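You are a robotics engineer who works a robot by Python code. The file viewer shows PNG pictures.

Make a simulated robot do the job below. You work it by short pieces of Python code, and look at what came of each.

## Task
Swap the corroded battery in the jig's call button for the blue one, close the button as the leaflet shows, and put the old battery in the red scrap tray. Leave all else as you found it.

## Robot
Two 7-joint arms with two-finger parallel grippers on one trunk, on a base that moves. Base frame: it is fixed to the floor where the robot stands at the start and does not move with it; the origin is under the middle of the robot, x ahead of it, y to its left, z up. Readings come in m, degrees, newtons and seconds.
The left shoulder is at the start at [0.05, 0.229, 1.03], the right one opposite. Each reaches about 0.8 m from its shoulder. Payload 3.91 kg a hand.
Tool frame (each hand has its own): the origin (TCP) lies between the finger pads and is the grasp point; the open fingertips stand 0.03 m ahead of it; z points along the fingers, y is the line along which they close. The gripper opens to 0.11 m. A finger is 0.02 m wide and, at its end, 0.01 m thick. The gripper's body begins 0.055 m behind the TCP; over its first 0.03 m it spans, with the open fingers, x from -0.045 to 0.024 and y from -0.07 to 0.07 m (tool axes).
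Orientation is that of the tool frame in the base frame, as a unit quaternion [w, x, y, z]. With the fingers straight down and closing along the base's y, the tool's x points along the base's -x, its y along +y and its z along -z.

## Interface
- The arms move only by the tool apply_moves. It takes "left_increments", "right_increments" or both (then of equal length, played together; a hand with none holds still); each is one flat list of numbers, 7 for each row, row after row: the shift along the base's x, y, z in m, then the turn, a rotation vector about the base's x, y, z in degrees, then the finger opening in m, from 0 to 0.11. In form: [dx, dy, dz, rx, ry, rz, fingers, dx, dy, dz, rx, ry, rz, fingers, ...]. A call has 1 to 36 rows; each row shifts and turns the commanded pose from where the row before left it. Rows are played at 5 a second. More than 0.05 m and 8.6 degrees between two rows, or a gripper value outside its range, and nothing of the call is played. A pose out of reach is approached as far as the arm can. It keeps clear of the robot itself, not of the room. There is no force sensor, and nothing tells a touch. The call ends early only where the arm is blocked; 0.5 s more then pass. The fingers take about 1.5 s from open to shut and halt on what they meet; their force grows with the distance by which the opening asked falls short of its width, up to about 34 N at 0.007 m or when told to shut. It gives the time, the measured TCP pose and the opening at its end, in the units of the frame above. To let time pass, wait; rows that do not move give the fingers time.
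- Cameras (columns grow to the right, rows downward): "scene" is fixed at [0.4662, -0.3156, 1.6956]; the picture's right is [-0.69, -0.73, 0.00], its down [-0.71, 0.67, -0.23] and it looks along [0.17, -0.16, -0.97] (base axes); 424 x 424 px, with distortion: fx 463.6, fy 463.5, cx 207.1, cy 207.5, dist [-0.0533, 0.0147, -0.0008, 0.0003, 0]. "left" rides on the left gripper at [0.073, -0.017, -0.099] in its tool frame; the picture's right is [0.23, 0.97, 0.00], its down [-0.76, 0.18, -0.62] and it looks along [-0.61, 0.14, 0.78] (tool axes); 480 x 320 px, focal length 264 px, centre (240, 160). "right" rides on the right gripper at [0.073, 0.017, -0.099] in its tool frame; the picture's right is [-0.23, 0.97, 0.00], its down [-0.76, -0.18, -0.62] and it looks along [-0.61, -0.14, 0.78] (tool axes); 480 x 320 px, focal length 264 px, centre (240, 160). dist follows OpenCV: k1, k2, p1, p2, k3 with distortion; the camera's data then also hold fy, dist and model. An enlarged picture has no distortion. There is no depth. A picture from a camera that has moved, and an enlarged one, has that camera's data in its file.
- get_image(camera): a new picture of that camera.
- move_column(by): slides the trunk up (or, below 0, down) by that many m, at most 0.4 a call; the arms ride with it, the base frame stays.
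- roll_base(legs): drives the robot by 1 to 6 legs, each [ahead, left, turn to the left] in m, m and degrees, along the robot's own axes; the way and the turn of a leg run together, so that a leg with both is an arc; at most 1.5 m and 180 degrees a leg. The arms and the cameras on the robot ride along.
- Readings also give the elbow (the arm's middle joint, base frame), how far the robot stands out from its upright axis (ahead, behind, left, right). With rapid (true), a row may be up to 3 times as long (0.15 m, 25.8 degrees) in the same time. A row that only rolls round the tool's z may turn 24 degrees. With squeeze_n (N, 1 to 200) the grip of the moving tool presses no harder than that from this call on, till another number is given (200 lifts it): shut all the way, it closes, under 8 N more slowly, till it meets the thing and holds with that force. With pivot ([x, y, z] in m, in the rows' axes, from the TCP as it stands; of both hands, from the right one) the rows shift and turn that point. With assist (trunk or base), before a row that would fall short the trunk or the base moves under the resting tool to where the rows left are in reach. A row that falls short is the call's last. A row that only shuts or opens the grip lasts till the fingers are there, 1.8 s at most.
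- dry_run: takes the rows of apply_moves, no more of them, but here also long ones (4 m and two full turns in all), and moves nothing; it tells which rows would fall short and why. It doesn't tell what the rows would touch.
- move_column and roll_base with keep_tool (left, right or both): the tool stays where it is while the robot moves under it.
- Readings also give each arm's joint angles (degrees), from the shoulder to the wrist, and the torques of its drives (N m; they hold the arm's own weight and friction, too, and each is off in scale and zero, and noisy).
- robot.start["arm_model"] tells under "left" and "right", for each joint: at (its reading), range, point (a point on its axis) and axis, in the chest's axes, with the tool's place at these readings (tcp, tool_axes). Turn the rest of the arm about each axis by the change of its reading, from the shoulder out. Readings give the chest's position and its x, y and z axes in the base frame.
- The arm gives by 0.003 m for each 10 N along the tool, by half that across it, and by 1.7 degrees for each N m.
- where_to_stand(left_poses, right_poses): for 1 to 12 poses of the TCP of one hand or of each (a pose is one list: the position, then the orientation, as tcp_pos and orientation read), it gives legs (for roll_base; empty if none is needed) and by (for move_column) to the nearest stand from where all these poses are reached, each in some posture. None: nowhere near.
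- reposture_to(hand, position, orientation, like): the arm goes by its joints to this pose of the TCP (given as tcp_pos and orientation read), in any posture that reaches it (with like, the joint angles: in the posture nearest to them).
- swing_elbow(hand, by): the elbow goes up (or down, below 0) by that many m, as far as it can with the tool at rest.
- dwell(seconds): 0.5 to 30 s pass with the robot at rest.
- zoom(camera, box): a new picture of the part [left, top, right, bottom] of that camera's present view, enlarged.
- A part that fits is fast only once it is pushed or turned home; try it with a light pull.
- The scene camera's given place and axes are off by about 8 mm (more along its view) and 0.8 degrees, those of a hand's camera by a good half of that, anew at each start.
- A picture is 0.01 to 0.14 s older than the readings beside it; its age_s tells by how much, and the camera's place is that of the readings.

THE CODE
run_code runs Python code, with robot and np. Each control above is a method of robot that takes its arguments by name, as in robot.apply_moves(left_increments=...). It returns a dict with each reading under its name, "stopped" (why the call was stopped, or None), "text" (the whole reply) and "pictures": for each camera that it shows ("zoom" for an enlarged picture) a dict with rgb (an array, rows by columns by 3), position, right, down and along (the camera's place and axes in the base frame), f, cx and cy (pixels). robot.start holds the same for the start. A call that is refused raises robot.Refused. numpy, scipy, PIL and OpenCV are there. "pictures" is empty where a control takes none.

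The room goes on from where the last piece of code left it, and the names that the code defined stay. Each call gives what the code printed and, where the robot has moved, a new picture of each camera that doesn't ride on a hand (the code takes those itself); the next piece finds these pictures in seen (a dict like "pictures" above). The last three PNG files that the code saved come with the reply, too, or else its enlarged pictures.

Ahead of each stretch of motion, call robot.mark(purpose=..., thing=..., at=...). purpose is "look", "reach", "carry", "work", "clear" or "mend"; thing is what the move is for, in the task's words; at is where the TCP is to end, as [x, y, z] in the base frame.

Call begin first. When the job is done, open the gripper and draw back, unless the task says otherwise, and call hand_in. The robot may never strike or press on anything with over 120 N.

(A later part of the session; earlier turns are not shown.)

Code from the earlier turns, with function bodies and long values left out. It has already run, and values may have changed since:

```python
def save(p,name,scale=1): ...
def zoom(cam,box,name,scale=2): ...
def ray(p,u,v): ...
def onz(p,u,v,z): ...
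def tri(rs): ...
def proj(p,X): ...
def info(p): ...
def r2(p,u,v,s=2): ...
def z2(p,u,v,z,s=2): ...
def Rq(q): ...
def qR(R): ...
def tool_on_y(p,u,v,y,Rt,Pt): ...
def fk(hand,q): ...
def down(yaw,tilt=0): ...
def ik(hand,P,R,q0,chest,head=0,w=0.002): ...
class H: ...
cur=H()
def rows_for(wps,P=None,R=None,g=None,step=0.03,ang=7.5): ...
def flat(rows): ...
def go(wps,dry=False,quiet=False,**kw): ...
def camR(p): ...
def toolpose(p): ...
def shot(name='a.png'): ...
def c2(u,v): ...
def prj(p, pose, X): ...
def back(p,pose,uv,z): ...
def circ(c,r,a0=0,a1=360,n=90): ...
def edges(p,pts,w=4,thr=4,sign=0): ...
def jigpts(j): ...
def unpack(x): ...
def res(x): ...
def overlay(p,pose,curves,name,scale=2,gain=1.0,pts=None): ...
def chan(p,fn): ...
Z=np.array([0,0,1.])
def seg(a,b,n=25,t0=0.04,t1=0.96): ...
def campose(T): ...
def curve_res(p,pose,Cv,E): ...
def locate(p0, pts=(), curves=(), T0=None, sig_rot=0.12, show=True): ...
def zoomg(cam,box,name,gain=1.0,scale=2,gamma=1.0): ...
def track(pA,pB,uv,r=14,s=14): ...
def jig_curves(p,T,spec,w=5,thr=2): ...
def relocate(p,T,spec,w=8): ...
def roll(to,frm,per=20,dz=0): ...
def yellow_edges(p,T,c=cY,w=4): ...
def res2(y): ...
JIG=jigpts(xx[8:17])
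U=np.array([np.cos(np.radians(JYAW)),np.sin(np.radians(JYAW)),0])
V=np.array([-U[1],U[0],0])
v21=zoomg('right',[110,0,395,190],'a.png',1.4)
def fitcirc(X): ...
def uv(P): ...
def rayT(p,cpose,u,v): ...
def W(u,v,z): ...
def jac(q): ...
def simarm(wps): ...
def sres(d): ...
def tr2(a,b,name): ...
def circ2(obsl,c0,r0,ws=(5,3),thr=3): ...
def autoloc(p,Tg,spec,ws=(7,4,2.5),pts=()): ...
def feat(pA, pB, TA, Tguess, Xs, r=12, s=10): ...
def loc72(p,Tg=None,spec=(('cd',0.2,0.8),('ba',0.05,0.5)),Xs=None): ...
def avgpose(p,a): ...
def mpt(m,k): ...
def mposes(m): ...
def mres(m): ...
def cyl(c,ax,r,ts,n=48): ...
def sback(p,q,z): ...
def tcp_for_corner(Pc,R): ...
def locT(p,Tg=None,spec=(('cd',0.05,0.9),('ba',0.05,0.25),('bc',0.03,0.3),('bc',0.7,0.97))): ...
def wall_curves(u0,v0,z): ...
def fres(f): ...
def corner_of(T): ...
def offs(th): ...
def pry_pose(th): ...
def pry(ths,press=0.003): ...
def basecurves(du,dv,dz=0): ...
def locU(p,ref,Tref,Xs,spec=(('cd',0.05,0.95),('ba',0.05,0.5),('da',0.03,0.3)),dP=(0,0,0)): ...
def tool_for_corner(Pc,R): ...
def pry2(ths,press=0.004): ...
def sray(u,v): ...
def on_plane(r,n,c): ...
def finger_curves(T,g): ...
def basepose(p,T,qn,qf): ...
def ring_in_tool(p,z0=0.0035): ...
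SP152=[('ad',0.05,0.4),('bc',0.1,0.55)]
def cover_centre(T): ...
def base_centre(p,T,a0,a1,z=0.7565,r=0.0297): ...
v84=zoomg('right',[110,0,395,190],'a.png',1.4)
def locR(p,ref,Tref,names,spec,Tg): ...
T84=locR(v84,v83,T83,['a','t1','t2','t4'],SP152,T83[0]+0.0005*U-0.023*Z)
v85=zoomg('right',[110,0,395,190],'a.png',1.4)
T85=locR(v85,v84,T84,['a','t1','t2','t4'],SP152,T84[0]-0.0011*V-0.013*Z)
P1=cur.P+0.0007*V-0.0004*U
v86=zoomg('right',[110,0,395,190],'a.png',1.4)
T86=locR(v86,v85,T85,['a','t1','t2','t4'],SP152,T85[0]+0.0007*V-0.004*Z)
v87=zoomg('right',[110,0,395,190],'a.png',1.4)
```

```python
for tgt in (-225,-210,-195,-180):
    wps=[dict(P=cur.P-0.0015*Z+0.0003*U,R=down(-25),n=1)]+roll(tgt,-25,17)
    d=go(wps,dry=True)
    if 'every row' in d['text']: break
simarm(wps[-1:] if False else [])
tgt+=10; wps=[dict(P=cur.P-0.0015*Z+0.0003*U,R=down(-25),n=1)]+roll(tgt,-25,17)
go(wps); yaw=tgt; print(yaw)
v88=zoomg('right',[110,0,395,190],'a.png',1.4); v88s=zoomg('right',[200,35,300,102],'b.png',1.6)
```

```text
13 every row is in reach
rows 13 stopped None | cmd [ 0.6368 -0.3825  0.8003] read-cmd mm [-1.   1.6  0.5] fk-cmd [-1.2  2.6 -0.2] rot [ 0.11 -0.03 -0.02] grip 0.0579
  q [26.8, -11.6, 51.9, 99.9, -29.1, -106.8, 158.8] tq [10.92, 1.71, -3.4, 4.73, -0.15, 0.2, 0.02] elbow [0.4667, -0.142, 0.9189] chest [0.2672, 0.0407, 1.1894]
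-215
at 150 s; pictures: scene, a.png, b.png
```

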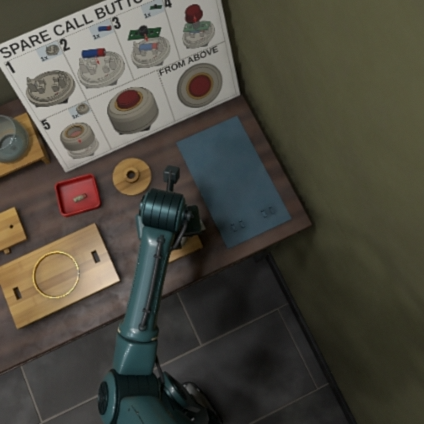

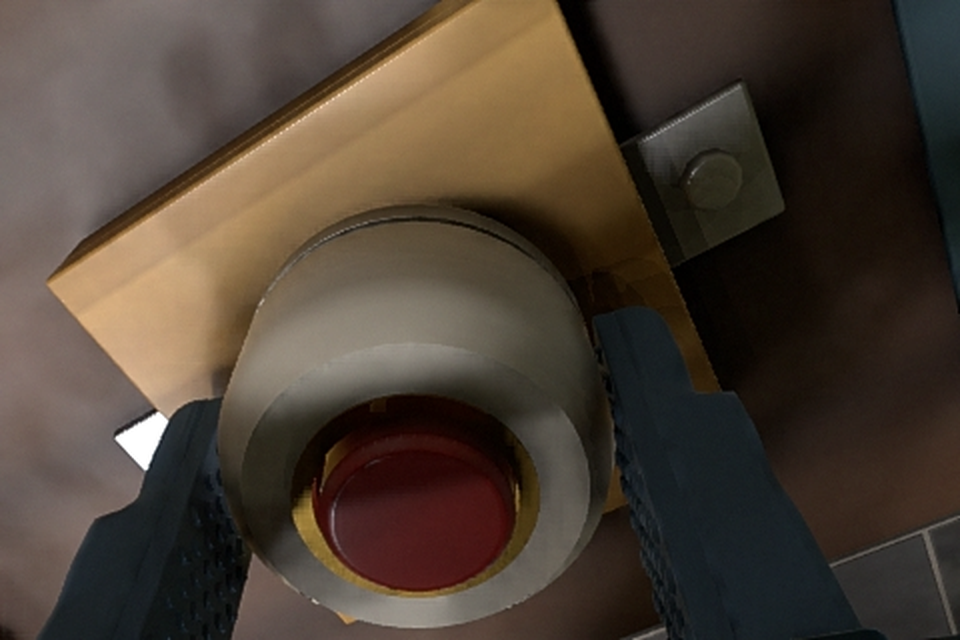

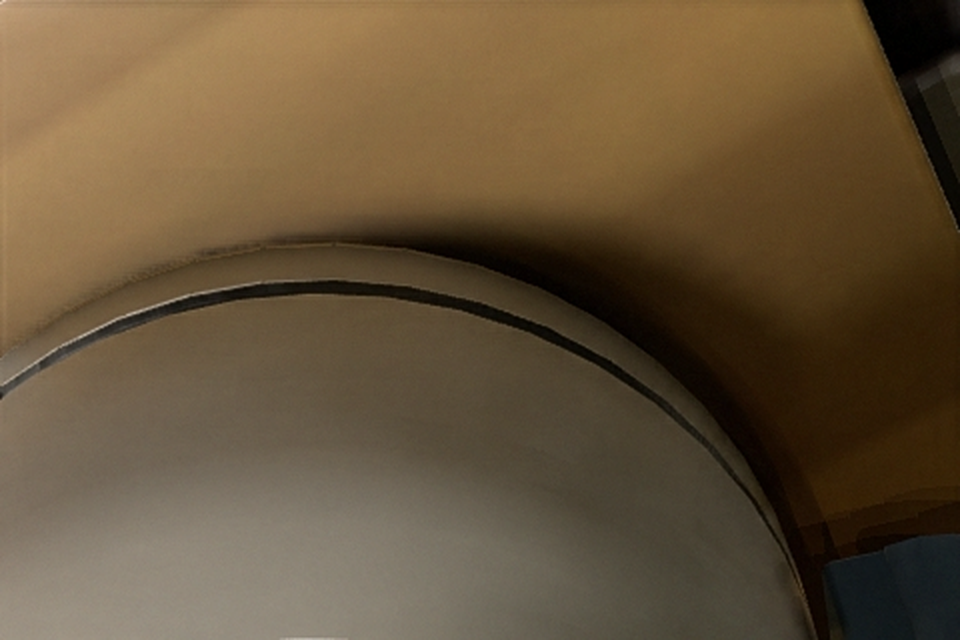

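```python
wps=[dict(P=cur.P+0.0007*Z,n=1),dict(g=0.074,n=1)]+roll(165,-215,23)
d=go(wps,dry=True)
if 'every row' in d['text']:
    go(wps); v89=zoomg('right',[110,0,395,190],'a.png',1.4); c=ring_in_tool(v89,0.005)
```

```text
19 every row is in reach
rows 19 stopped None | cmd [ 0.6368 -0.3825  0.801 ] read-cmd mm [-0.1  0.6 -2.2] fk-cmd [-0.   1.1 -0.7] rot [-0.11  0.01  0.41] grip 0.074
  q [6.0, 61.1, -20.3, 99.9, 59.0, -83.2, -147.2] tq [8.87, 8.57, 6.43, 2.78, 0.0, -0.06, -0.04] elbow [0.3486, -0.4575, 1.0338] chest [0.2673, 0.0404, 1.1891]
ring in tool mm [-1.46 -1.71  4.76] 40 0.056
at 154 s; pictures: scene, a.png
```

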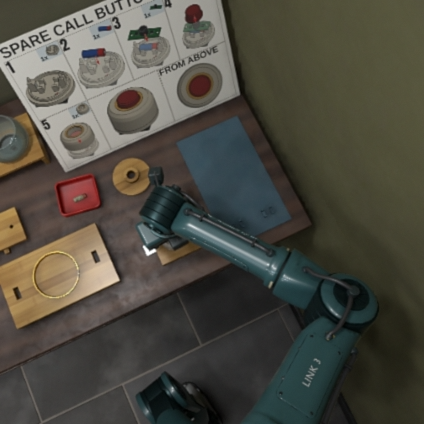

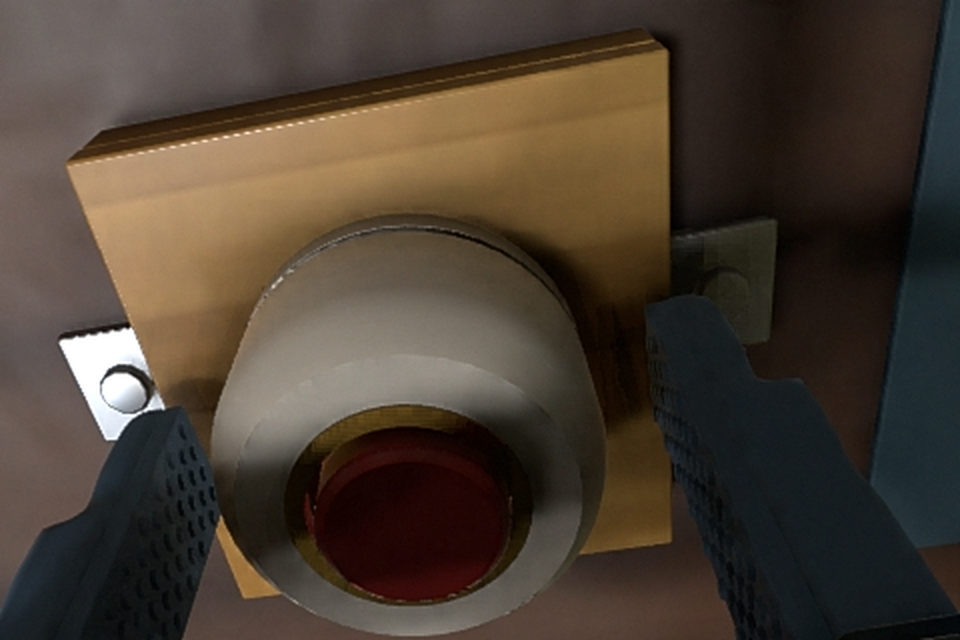

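```python
T89=locate(v89,[(v89,JIG['a'],(66,165)),(v89,JIG['b'],(669,49)),(v89,JIG['c'],(672,542)),(v89,JIG['d'],(243,599)),(v89,JIG['t4'],(58,338)),(v89,JIG['t2'],(777,221))])
go([dict(P=cur.P+cur.R.apply([-0.001,-0.0011,0]),g=0.065),dict(g=0.0)],squeeze_n=20)
v90=robot.zoom(camera='right',box=[110,0,395,190])['pictures']['zoom']; c=ring_in_tool(v90,0.005)
P1=cur.P.copy()
go([dict(P=P1-0.0015*Z,R=down(158),n=1)]+roll(20,158,17.5)+[dict(P=P1-0.003*Z-0.0003*(U+V),R=down(12),n=1)]+roll(-135,12,17))
v91=zoomg('right',[110,0,395,190],'a.png',1.4); v91s=zoomg('right',[200,35,300,102],'b.png',1.3)
```

```text
tool [ 0.6373 -0.3814  0.7993] true-cmd mm [ 0.48  1.09 -1.69] rot-cmd [-0.22  0.01  0.54] uv mm [ 1.13 -1.17] res [-0.8 -1.4 -0.1  1.   0.  -0.1  1.1 -0.1  0.2  1.7  0.  -0.6] rms 0.71
rows 2 stopped None | cmd [ 0.6361 -0.3812  0.801 ] read-cmd mm [-1.1 -0.4 -0.8] fk-cmd [-1.4  1.5 -0.6] rot [-0.24 -0.08  0.18] grip 0.0584
  q [5.5, 61.2, -20.1, 100.5, 58.9, -83.2, -146.4] tq [8.5, 8.43, 6.25, 2.93, -0.12, -0.1, -0.04] elbow [0.3492, -0.459, 1.0358] chest [0.2673, 0.0404, 1.1891]
ring in tool mm [ 0.53 -0.45  5.26] 42 0.059
rows 19 stopped None | cmd [ 0.6357 -0.3814  0.798 ] read-cmd mm [-0.1  0.3  0.7] fk-cmd [-0.9  1.1  0.1] rot [-0.04  0.11 -0.44] grip 0.0583
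  q [14.2, 1.4, 35.0, 99.9, -7.6, -112.3, 97.7] tq [8.93, 1.82, -1.31, 4.88, 0.04, -0.26, 0.01] elbow [0.407, -0.2058, 0.892] chest [0.2671, 0.0405, 1.1891]
at 159 s; pictures: scene, a.png, b.png
```

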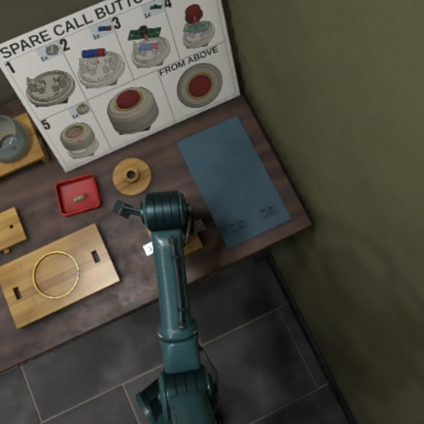

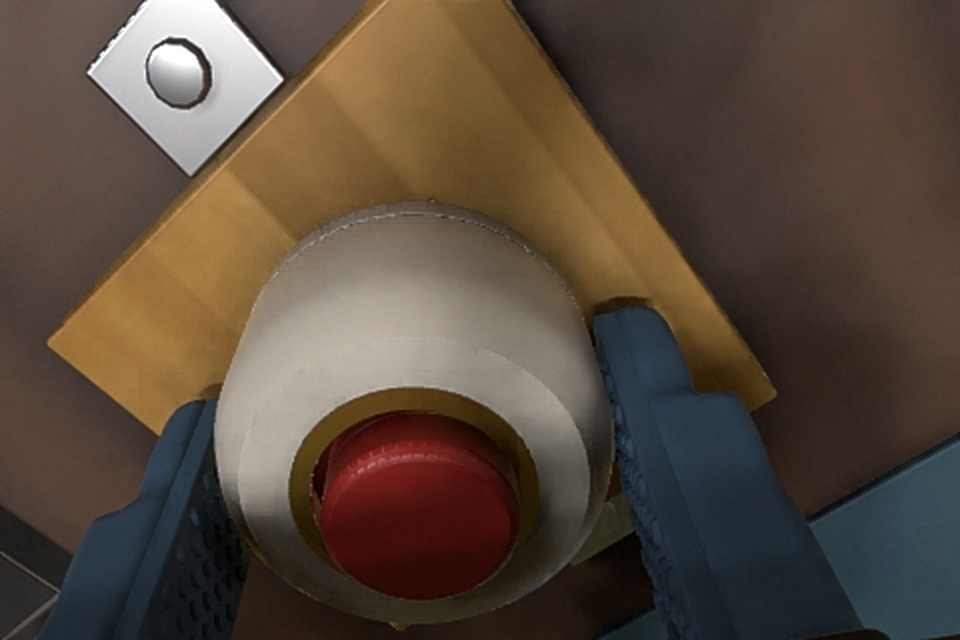

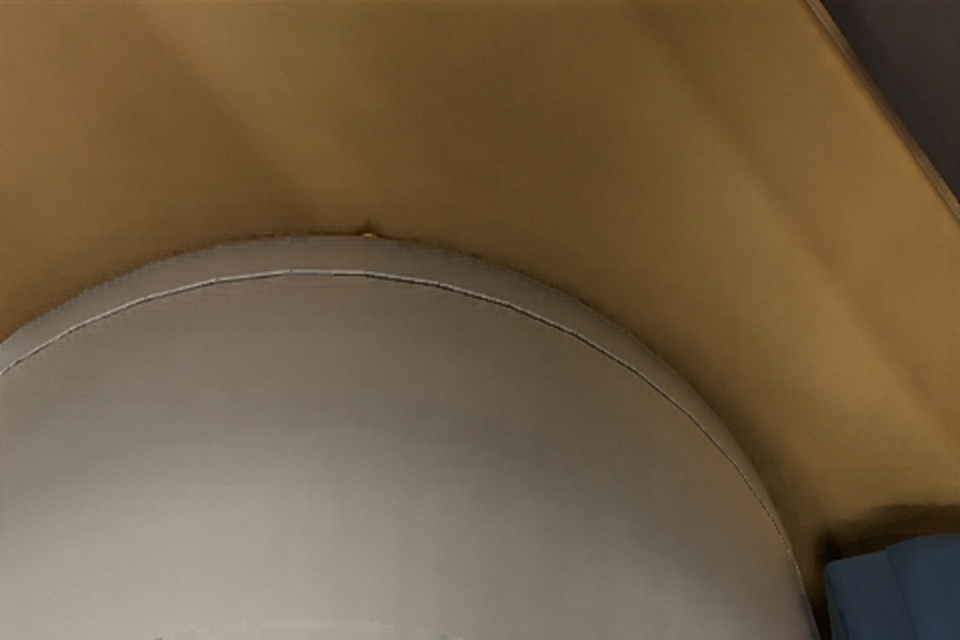

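```python
a_=go(roll(-175,-135,8)); yaw=-175
while a_['right_joint torques'][6]<0.33 and yaw>-222:
    yaw-=8; a_=go([dict(R=down(yaw),n=2)])
print(yaw)
v92=zoomg('right',[110,0,395,190],'a.png',1.4); v92s=zoomg('right',[200,35,300,102],'b.png',1.5)
```

```text
rows 5 stopped None | cmd [ 0.6357 -0.3814  0.798 ] read-cmd mm [-1.7  0.5 -0.1] fk-cmd [-1.  -0.2  1. ] rot [-0.22 -0.24  0.04] grip 0.0583
  q [19.9, -6.0, 43.3, 100.4, -19.0, -109.9, 127.2] tq [8.63, 0.94, -1.85, 4.19, -0.27, -0.29, 0.17] elbow [0.435, -0.1695, 0.9017] chest [0.2672, 0.0391, 1.189]
rows 2 stopped None | cmd [ 0.6357 -0.3814  0.798 ] read-cmd mm [-1.3  0.4 -0.2] fk-cmd [-0.9 -0.3  0.5] rot [0.   0.11 0.59] grip 0.0583
  q [21.4, -7.2, 45.2, 100.0, -21.2, -109.4, 132.9] tq [9.29, 1.79, -1.73, 4.19, -0.4, 0.16, 0.17] elbow [0.4402, -0.1644, 0.9055] chest [0.267, 0.0393, 1.189]
rows 2 stopped None | cmd [ 0.6357 -0.3814  0.798 ] read-cmd mm [-1.3  0.7 -0.2] fk-cmd [-0.9  0.5  0.4] rot [-0.11  0.01  0.45] grip 0.0584
  q [22.7, -8.8, 47.0, 100.3, -23.6, -108.5, 139.0] tq [8.8, 1.43, -2.26, 4.85, -0.4, -0.35, 0.32] elbow [0.4497, -0.1575, 0.9089] chest [0.2673, 0.0389, 1.189]
rows 2 stopped None | cmd [ 0.6357 -0.3814  0.798 ] read-cmd mm [-1.7 -0.  -0.7] fk-cmd [-0.6  0.6  0.1] rot [0.26 0.19 0.58] grip 0.0584
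  q [23.7, -9.3, 48.1, 99.8, -24.8, -108.3, 145.9] tq [10.24, 1.61, -2.56, 4.81, -0.34, 0.02, 0.34] elbow [0.4499, -0.1569, 0.9149] chest [0.2671, 0.0391, 1.1892]
-199
at 163 s; pictures: scene, a.png, b.png
```

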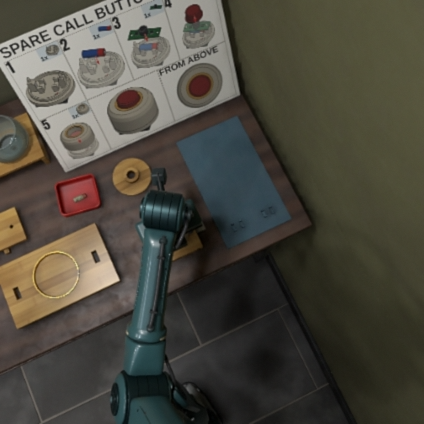

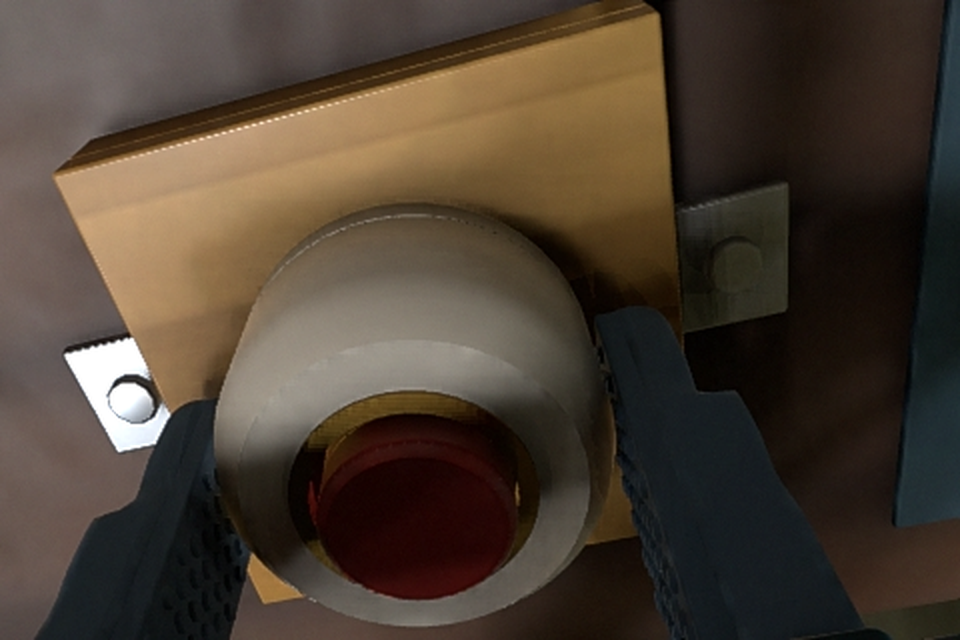

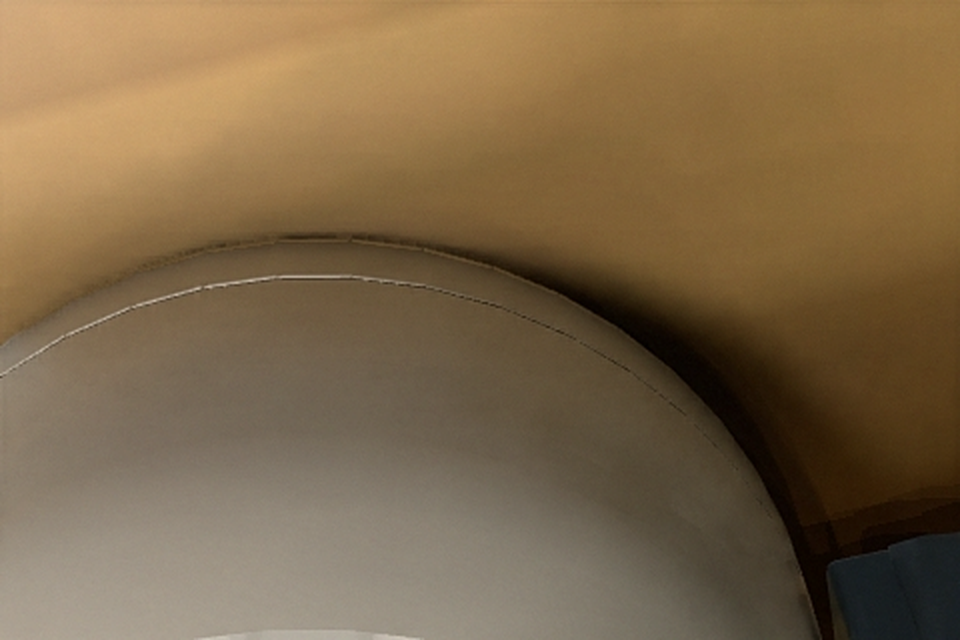

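```python
a_=go([dict(R=down(-205),n=2)])
v93=zoomg('right',[110,0,395,190],'a.png',1.4); v93s=zoomg('right',[200,35,300,102],'b.png',1.5)
for p in (v91,v92,v93): ring_in_tool(p,0.005)
```

```text
rows 2 stopped None | cmd [ 0.6357 -0.3814  0.798 ] read-cmd mm [-1.6  0.2 -0.9] fk-cmd [-0.5  1.   0. ] rot [0.14 0.09 1.1 ] grip 0.0574
  q [24.6, -10.4, 49.4, 100.1, -26.3, -107.5, 150.1] tq [10.56, 2.24, -3.35, 5.88, -0.24, -0.13, 0.39] elbow [0.4562, -0.15, 0.9136] chest [0.2673, 0.0388, 1.1892]
ring in tool mm [ 0.69 -0.34  4.9 ] 56 0.083
ring in tool mm [ 0.57 -0.37  4.32] 44 0.069
ring in tool mm [ 0.5  -0.48  4.2 ] 43 0.082
at 164 s; pictures: scene, a.png, b.png
```

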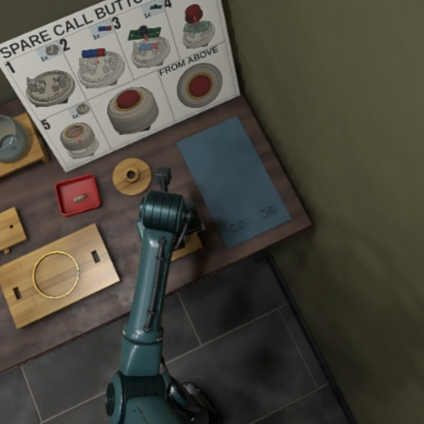

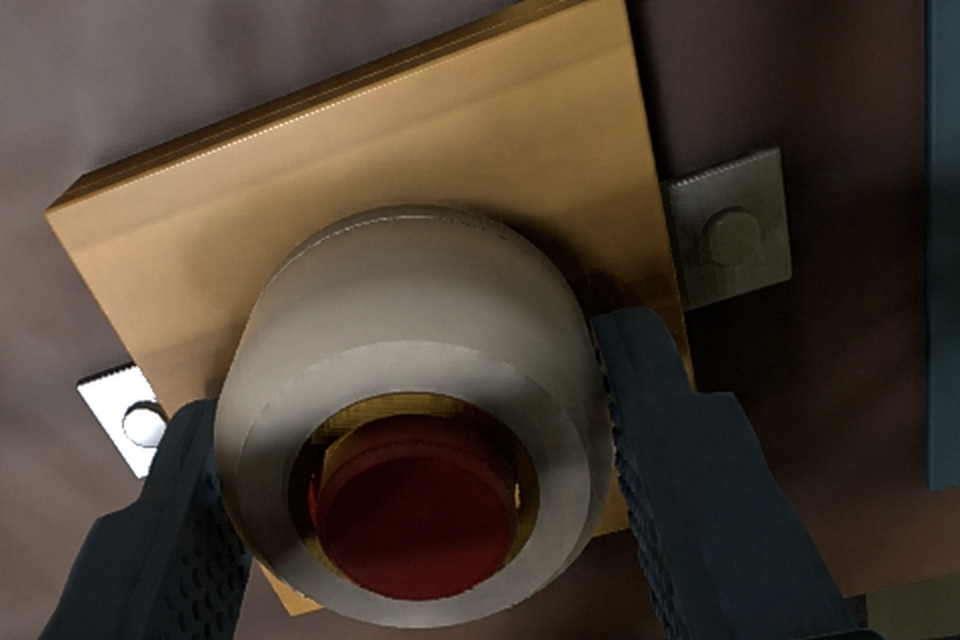

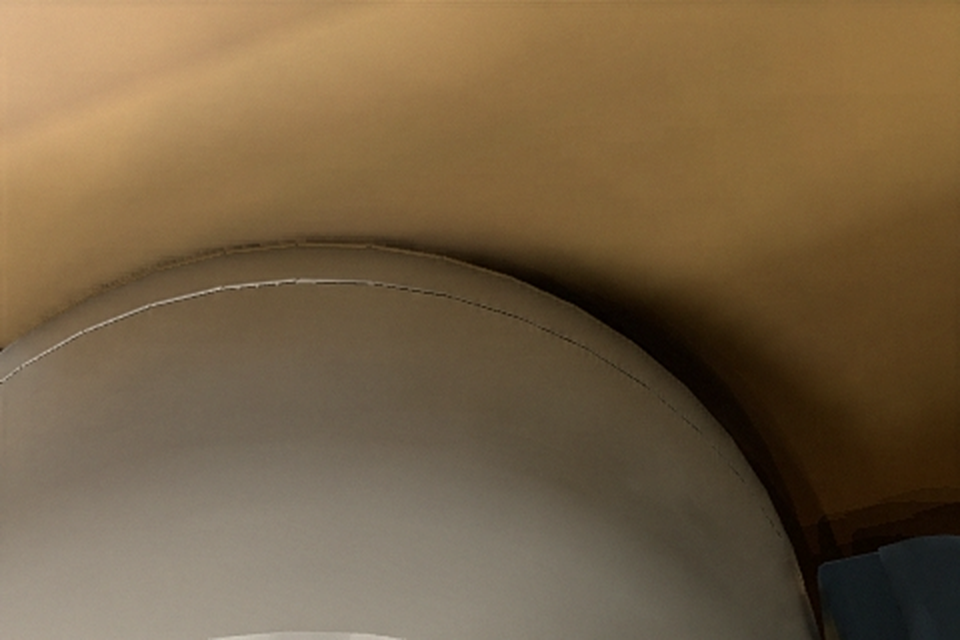

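```python
Pend=W(-0.085,-0.02,0.91)
robot.mark(purpose='clear',thing="call button",at=list(map(float,Pend)))
go([dict(P=cur.P+0.0008*Z,n=1),dict(g=0.078,n=1)])
v94=zoomg('right',[110,0,395,190],'c.png',1.4)
wps=[dict(P=cur.P+0.045*Z,g=0.09,n=2),dict(P=W(-0.02,-0.005,0.88),R=down(-189),g=0.1,n=2),dict(P=Pend,R=down(-157),g=0.11,n=4)]
d=go(wps,dry=True)
if 'every row' in d['text']:
    go(wps); shot('a.png'); zoomg('scene',[45,100,300,290],'b.png',1.2)
```

```text
rows 2 stopped None | cmd [ 0.6357 -0.3814  0.7988] read-cmd mm [ 0.6  1.3 -2. ] fk-cmd [ 0.5  0.3 -1. ] rot [0.14 0.09 0.04] grip 0.0784
  q [24.9, -10.4, 49.6, 99.8, -26.6, -107.3, 150.9] tq [11.62, 1.46, -3.7, 6.01, -0.15, -0.05, 0.02] elbow [0.4594, -0.1525, 0.9147] chest [0.2673, 0.0388, 1.1892]
8 right hand would fall short: row 7, 8 (row 7: the arm would meet the robot's body; short by 0.011 m and 5.0 degrees; another posture of the arm reaches the last pose; with assist the robot looks for a place from which the rows are in reach)
at 164 s; pictures: scene, c.png
```

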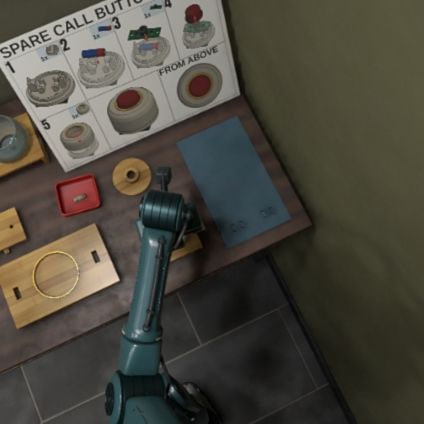

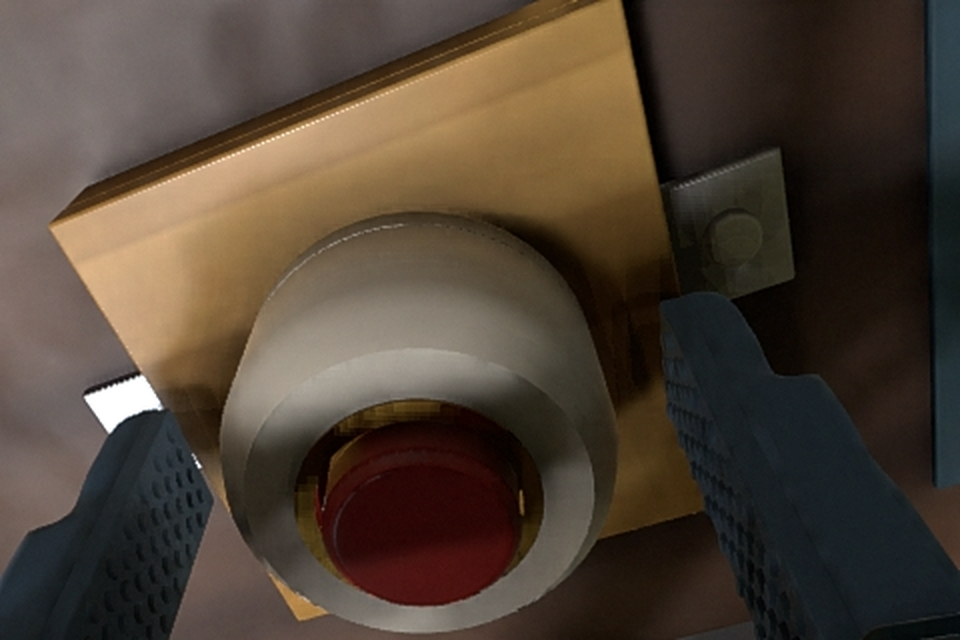

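```python
print(cur.P, cur.g)
for end,yaw in [(W(0.0,-0.09,0.90),-170),(W(-0.03,-0.07,0.91),-175),(W(0.0,-0.06,0.92),-180)]:
    wps=[dict(P=cur.P+np.array([0,0,0.045]),R=cur.R,g=0.09),dict(P=end,R=down(yaw),g=0.11)]
    r=go(wps,dry=True)
    print(end,yaw,r['text'][:500])
    try:
        print(simarm(wps))
    except Exception as e:
        print('sim',e)
```

```text
[ 0.6357 -0.3814  0.7988] 0.078
7 every row is in reach
[ 0.6091 -0.4657  0.9   ] -170 every row is in reach
[  28.   -9.   48.  105.  -29. -115.  149.] [ 0.471 -0.156  0.922] v -0.005 u 0.496
[  27.   10.   46.  102.  -15. -127.  114.] [ 0.463 -0.261  0.925] v -0.107 u 0.521
None
6 every row is in reach
[ 0.5866 -0.4375  0.91  ] -175 every row is in reach
[  28.   -9.   48.  105.  -29. -115.  149.] [ 0.471 -0.156  0.922] v -0.005 u 0.496
[  24.    6.   47.  111.  -18. -131.  117.] [ 0.455 -0.239  0.916] v -0.089 u 0.507
None
6 every row is in reach
[ 0.6182 -0.4371  0.92  ] -180 every row is in reach
[  28.   -9.   48.  105.  -29. -115.  149.] [ 0.471 -0.156  0.922] v -0.005 u 0.496
[  30.    6.   44.  106.  -22. -130.  123.] [ 0.481 -0.239  0.93 ] v -0.081 u 0.531
None
at 164 s; pictures: scene
```

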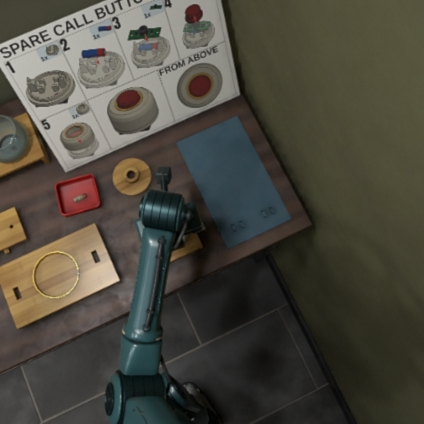

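```python
end=W(0.0,-0.09,0.90)
robot.mark(purpose="clear",thing="call button",at=[float(x) for x in end])
wps=[dict(P=cur.P+np.array([0,0,0.045]),R=cur.R,g=0.09),dict(P=end,R=down(-170),g=0.11)]
r=go(wps)
print(r['stopped'], r['text'][:600] if r else None)
shot('a.png')
zoomg('scene',[45,100,300,290],'b.png',1.2)
from PIL import Image
s0=robot.start['pictures']['scene']['rgb']
s1=robot.get_image(camera='scene')['pictures']['scene']['rgb']
Image.fromarray(np.hstack([s0,s1]).astype(np.uint8)).resize((1696,848),Image.LANCZOS).save('c.png')
```

```text
rows 7 stopped None | cmd [ 0.6091 -0.4657  0.9   ] read-cmd mm [-0.8  0.2 -2.7] fk-cmd [ 0.  -0.4 -3. ] rot [ 0.35 -0.08  0.33] grip 0.1102
  q [43.8, -1.9, 63.6, 101.8, -44.0, -115.5, 91.6] tq [11.82, 2.98, -5.8, 4.36, -0.06, -0.03, 0.02] elbow [0.5355, -0.1967, 0.9731] chest [0.2673, 0.0397, 1.1895]
None clock: 166.2
left_tcp_pos: [0.6787, -0.0227, 1.0658]
left_orientation: [0.0, 0.003, 1.0, 0.001]
left_grip_width: 0.1101
left_joint angles: [77.9, -0.5, -63.7, 87.6, 75.4, -115.2, 82.0]
left_joint torques: [11.22, -1.27, 2.23, 3.01, -0.2, -0.04, 0.0]
left_elbow: [0.6195, 0.2474, 1.1367]
right_tcp_pos: [0.6083, -0.4655, 0.8973]
right_orientation: [-0.003, 0.996, 0.09, 0.001]
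right_grip_width: 0.1102
right_joint angles: [43.8, -1.9, 63.6, 101.8, -44.0, -115.5, 91.6]
right_joint torques: [11.82, 2.98, -5.8, 4.36, -0.06, -0.03, 0.02]
right_elbow: [0.5355, -0.1967, 0.9731]
right joints allow a turn 
cam-derived - cmd mm [-2.6  1.9 -2.9] [ 0.21 -0.21  0.52]
at 166 s; pictures: scene, a.png, b.png, c.png
```

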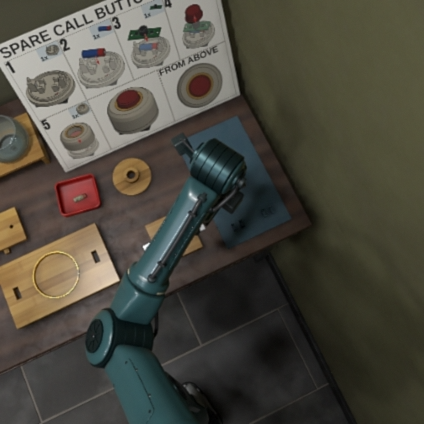

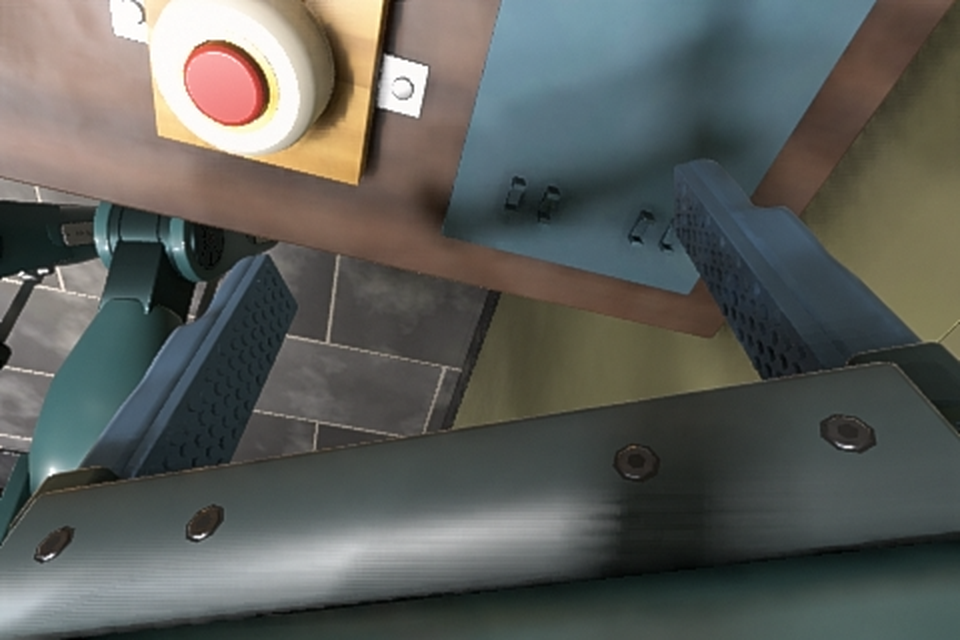

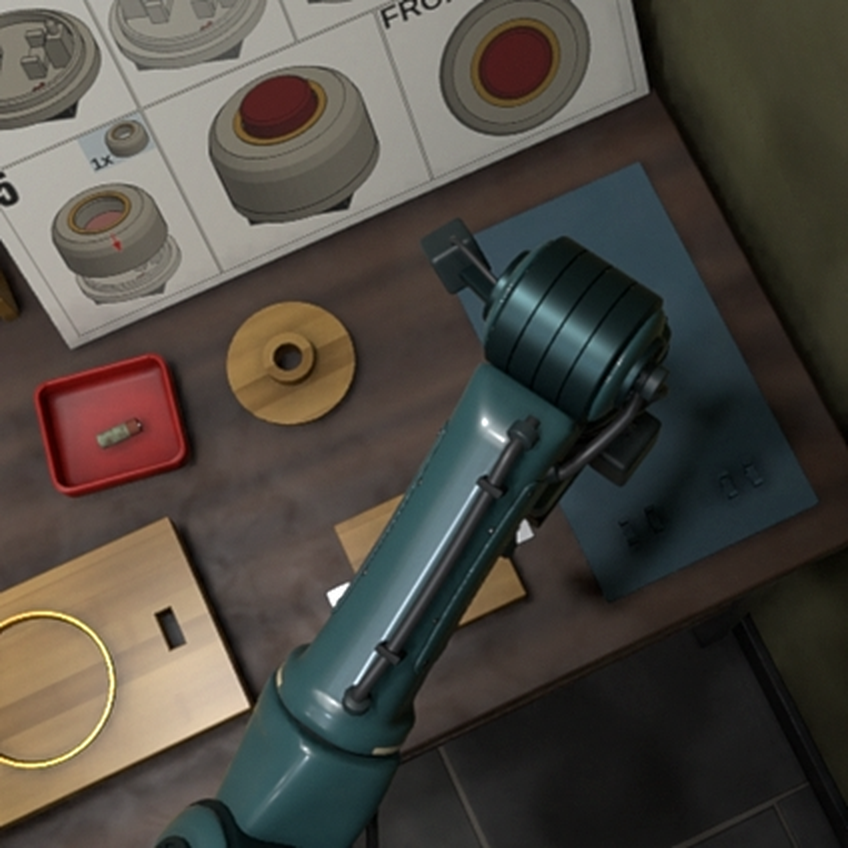

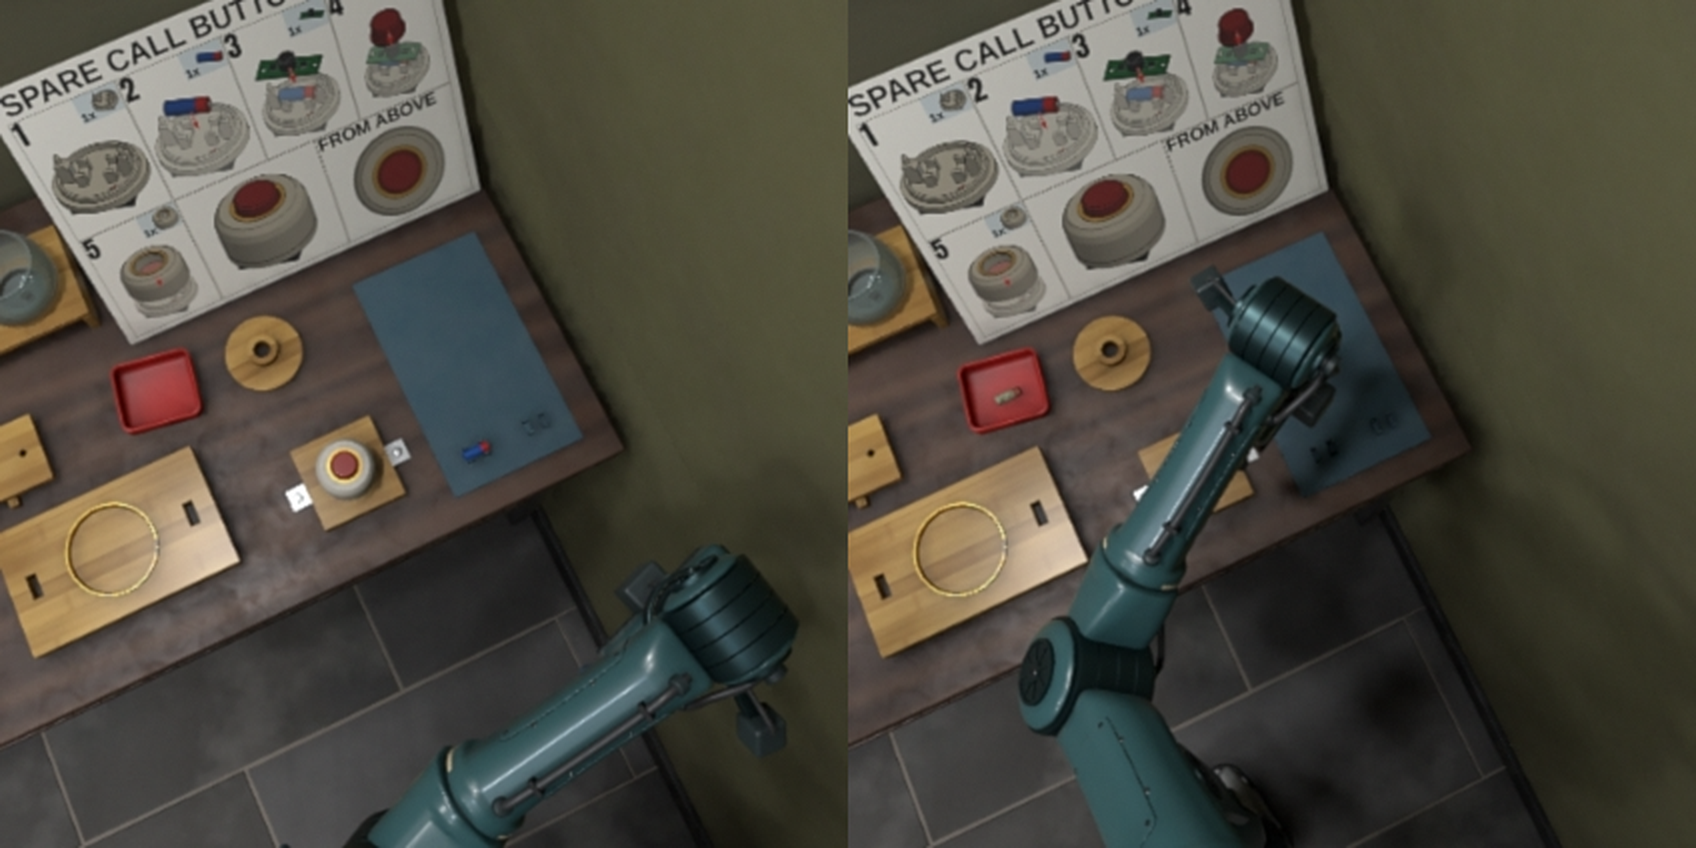

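Request:
hand_in()

```text
Handed in.
```

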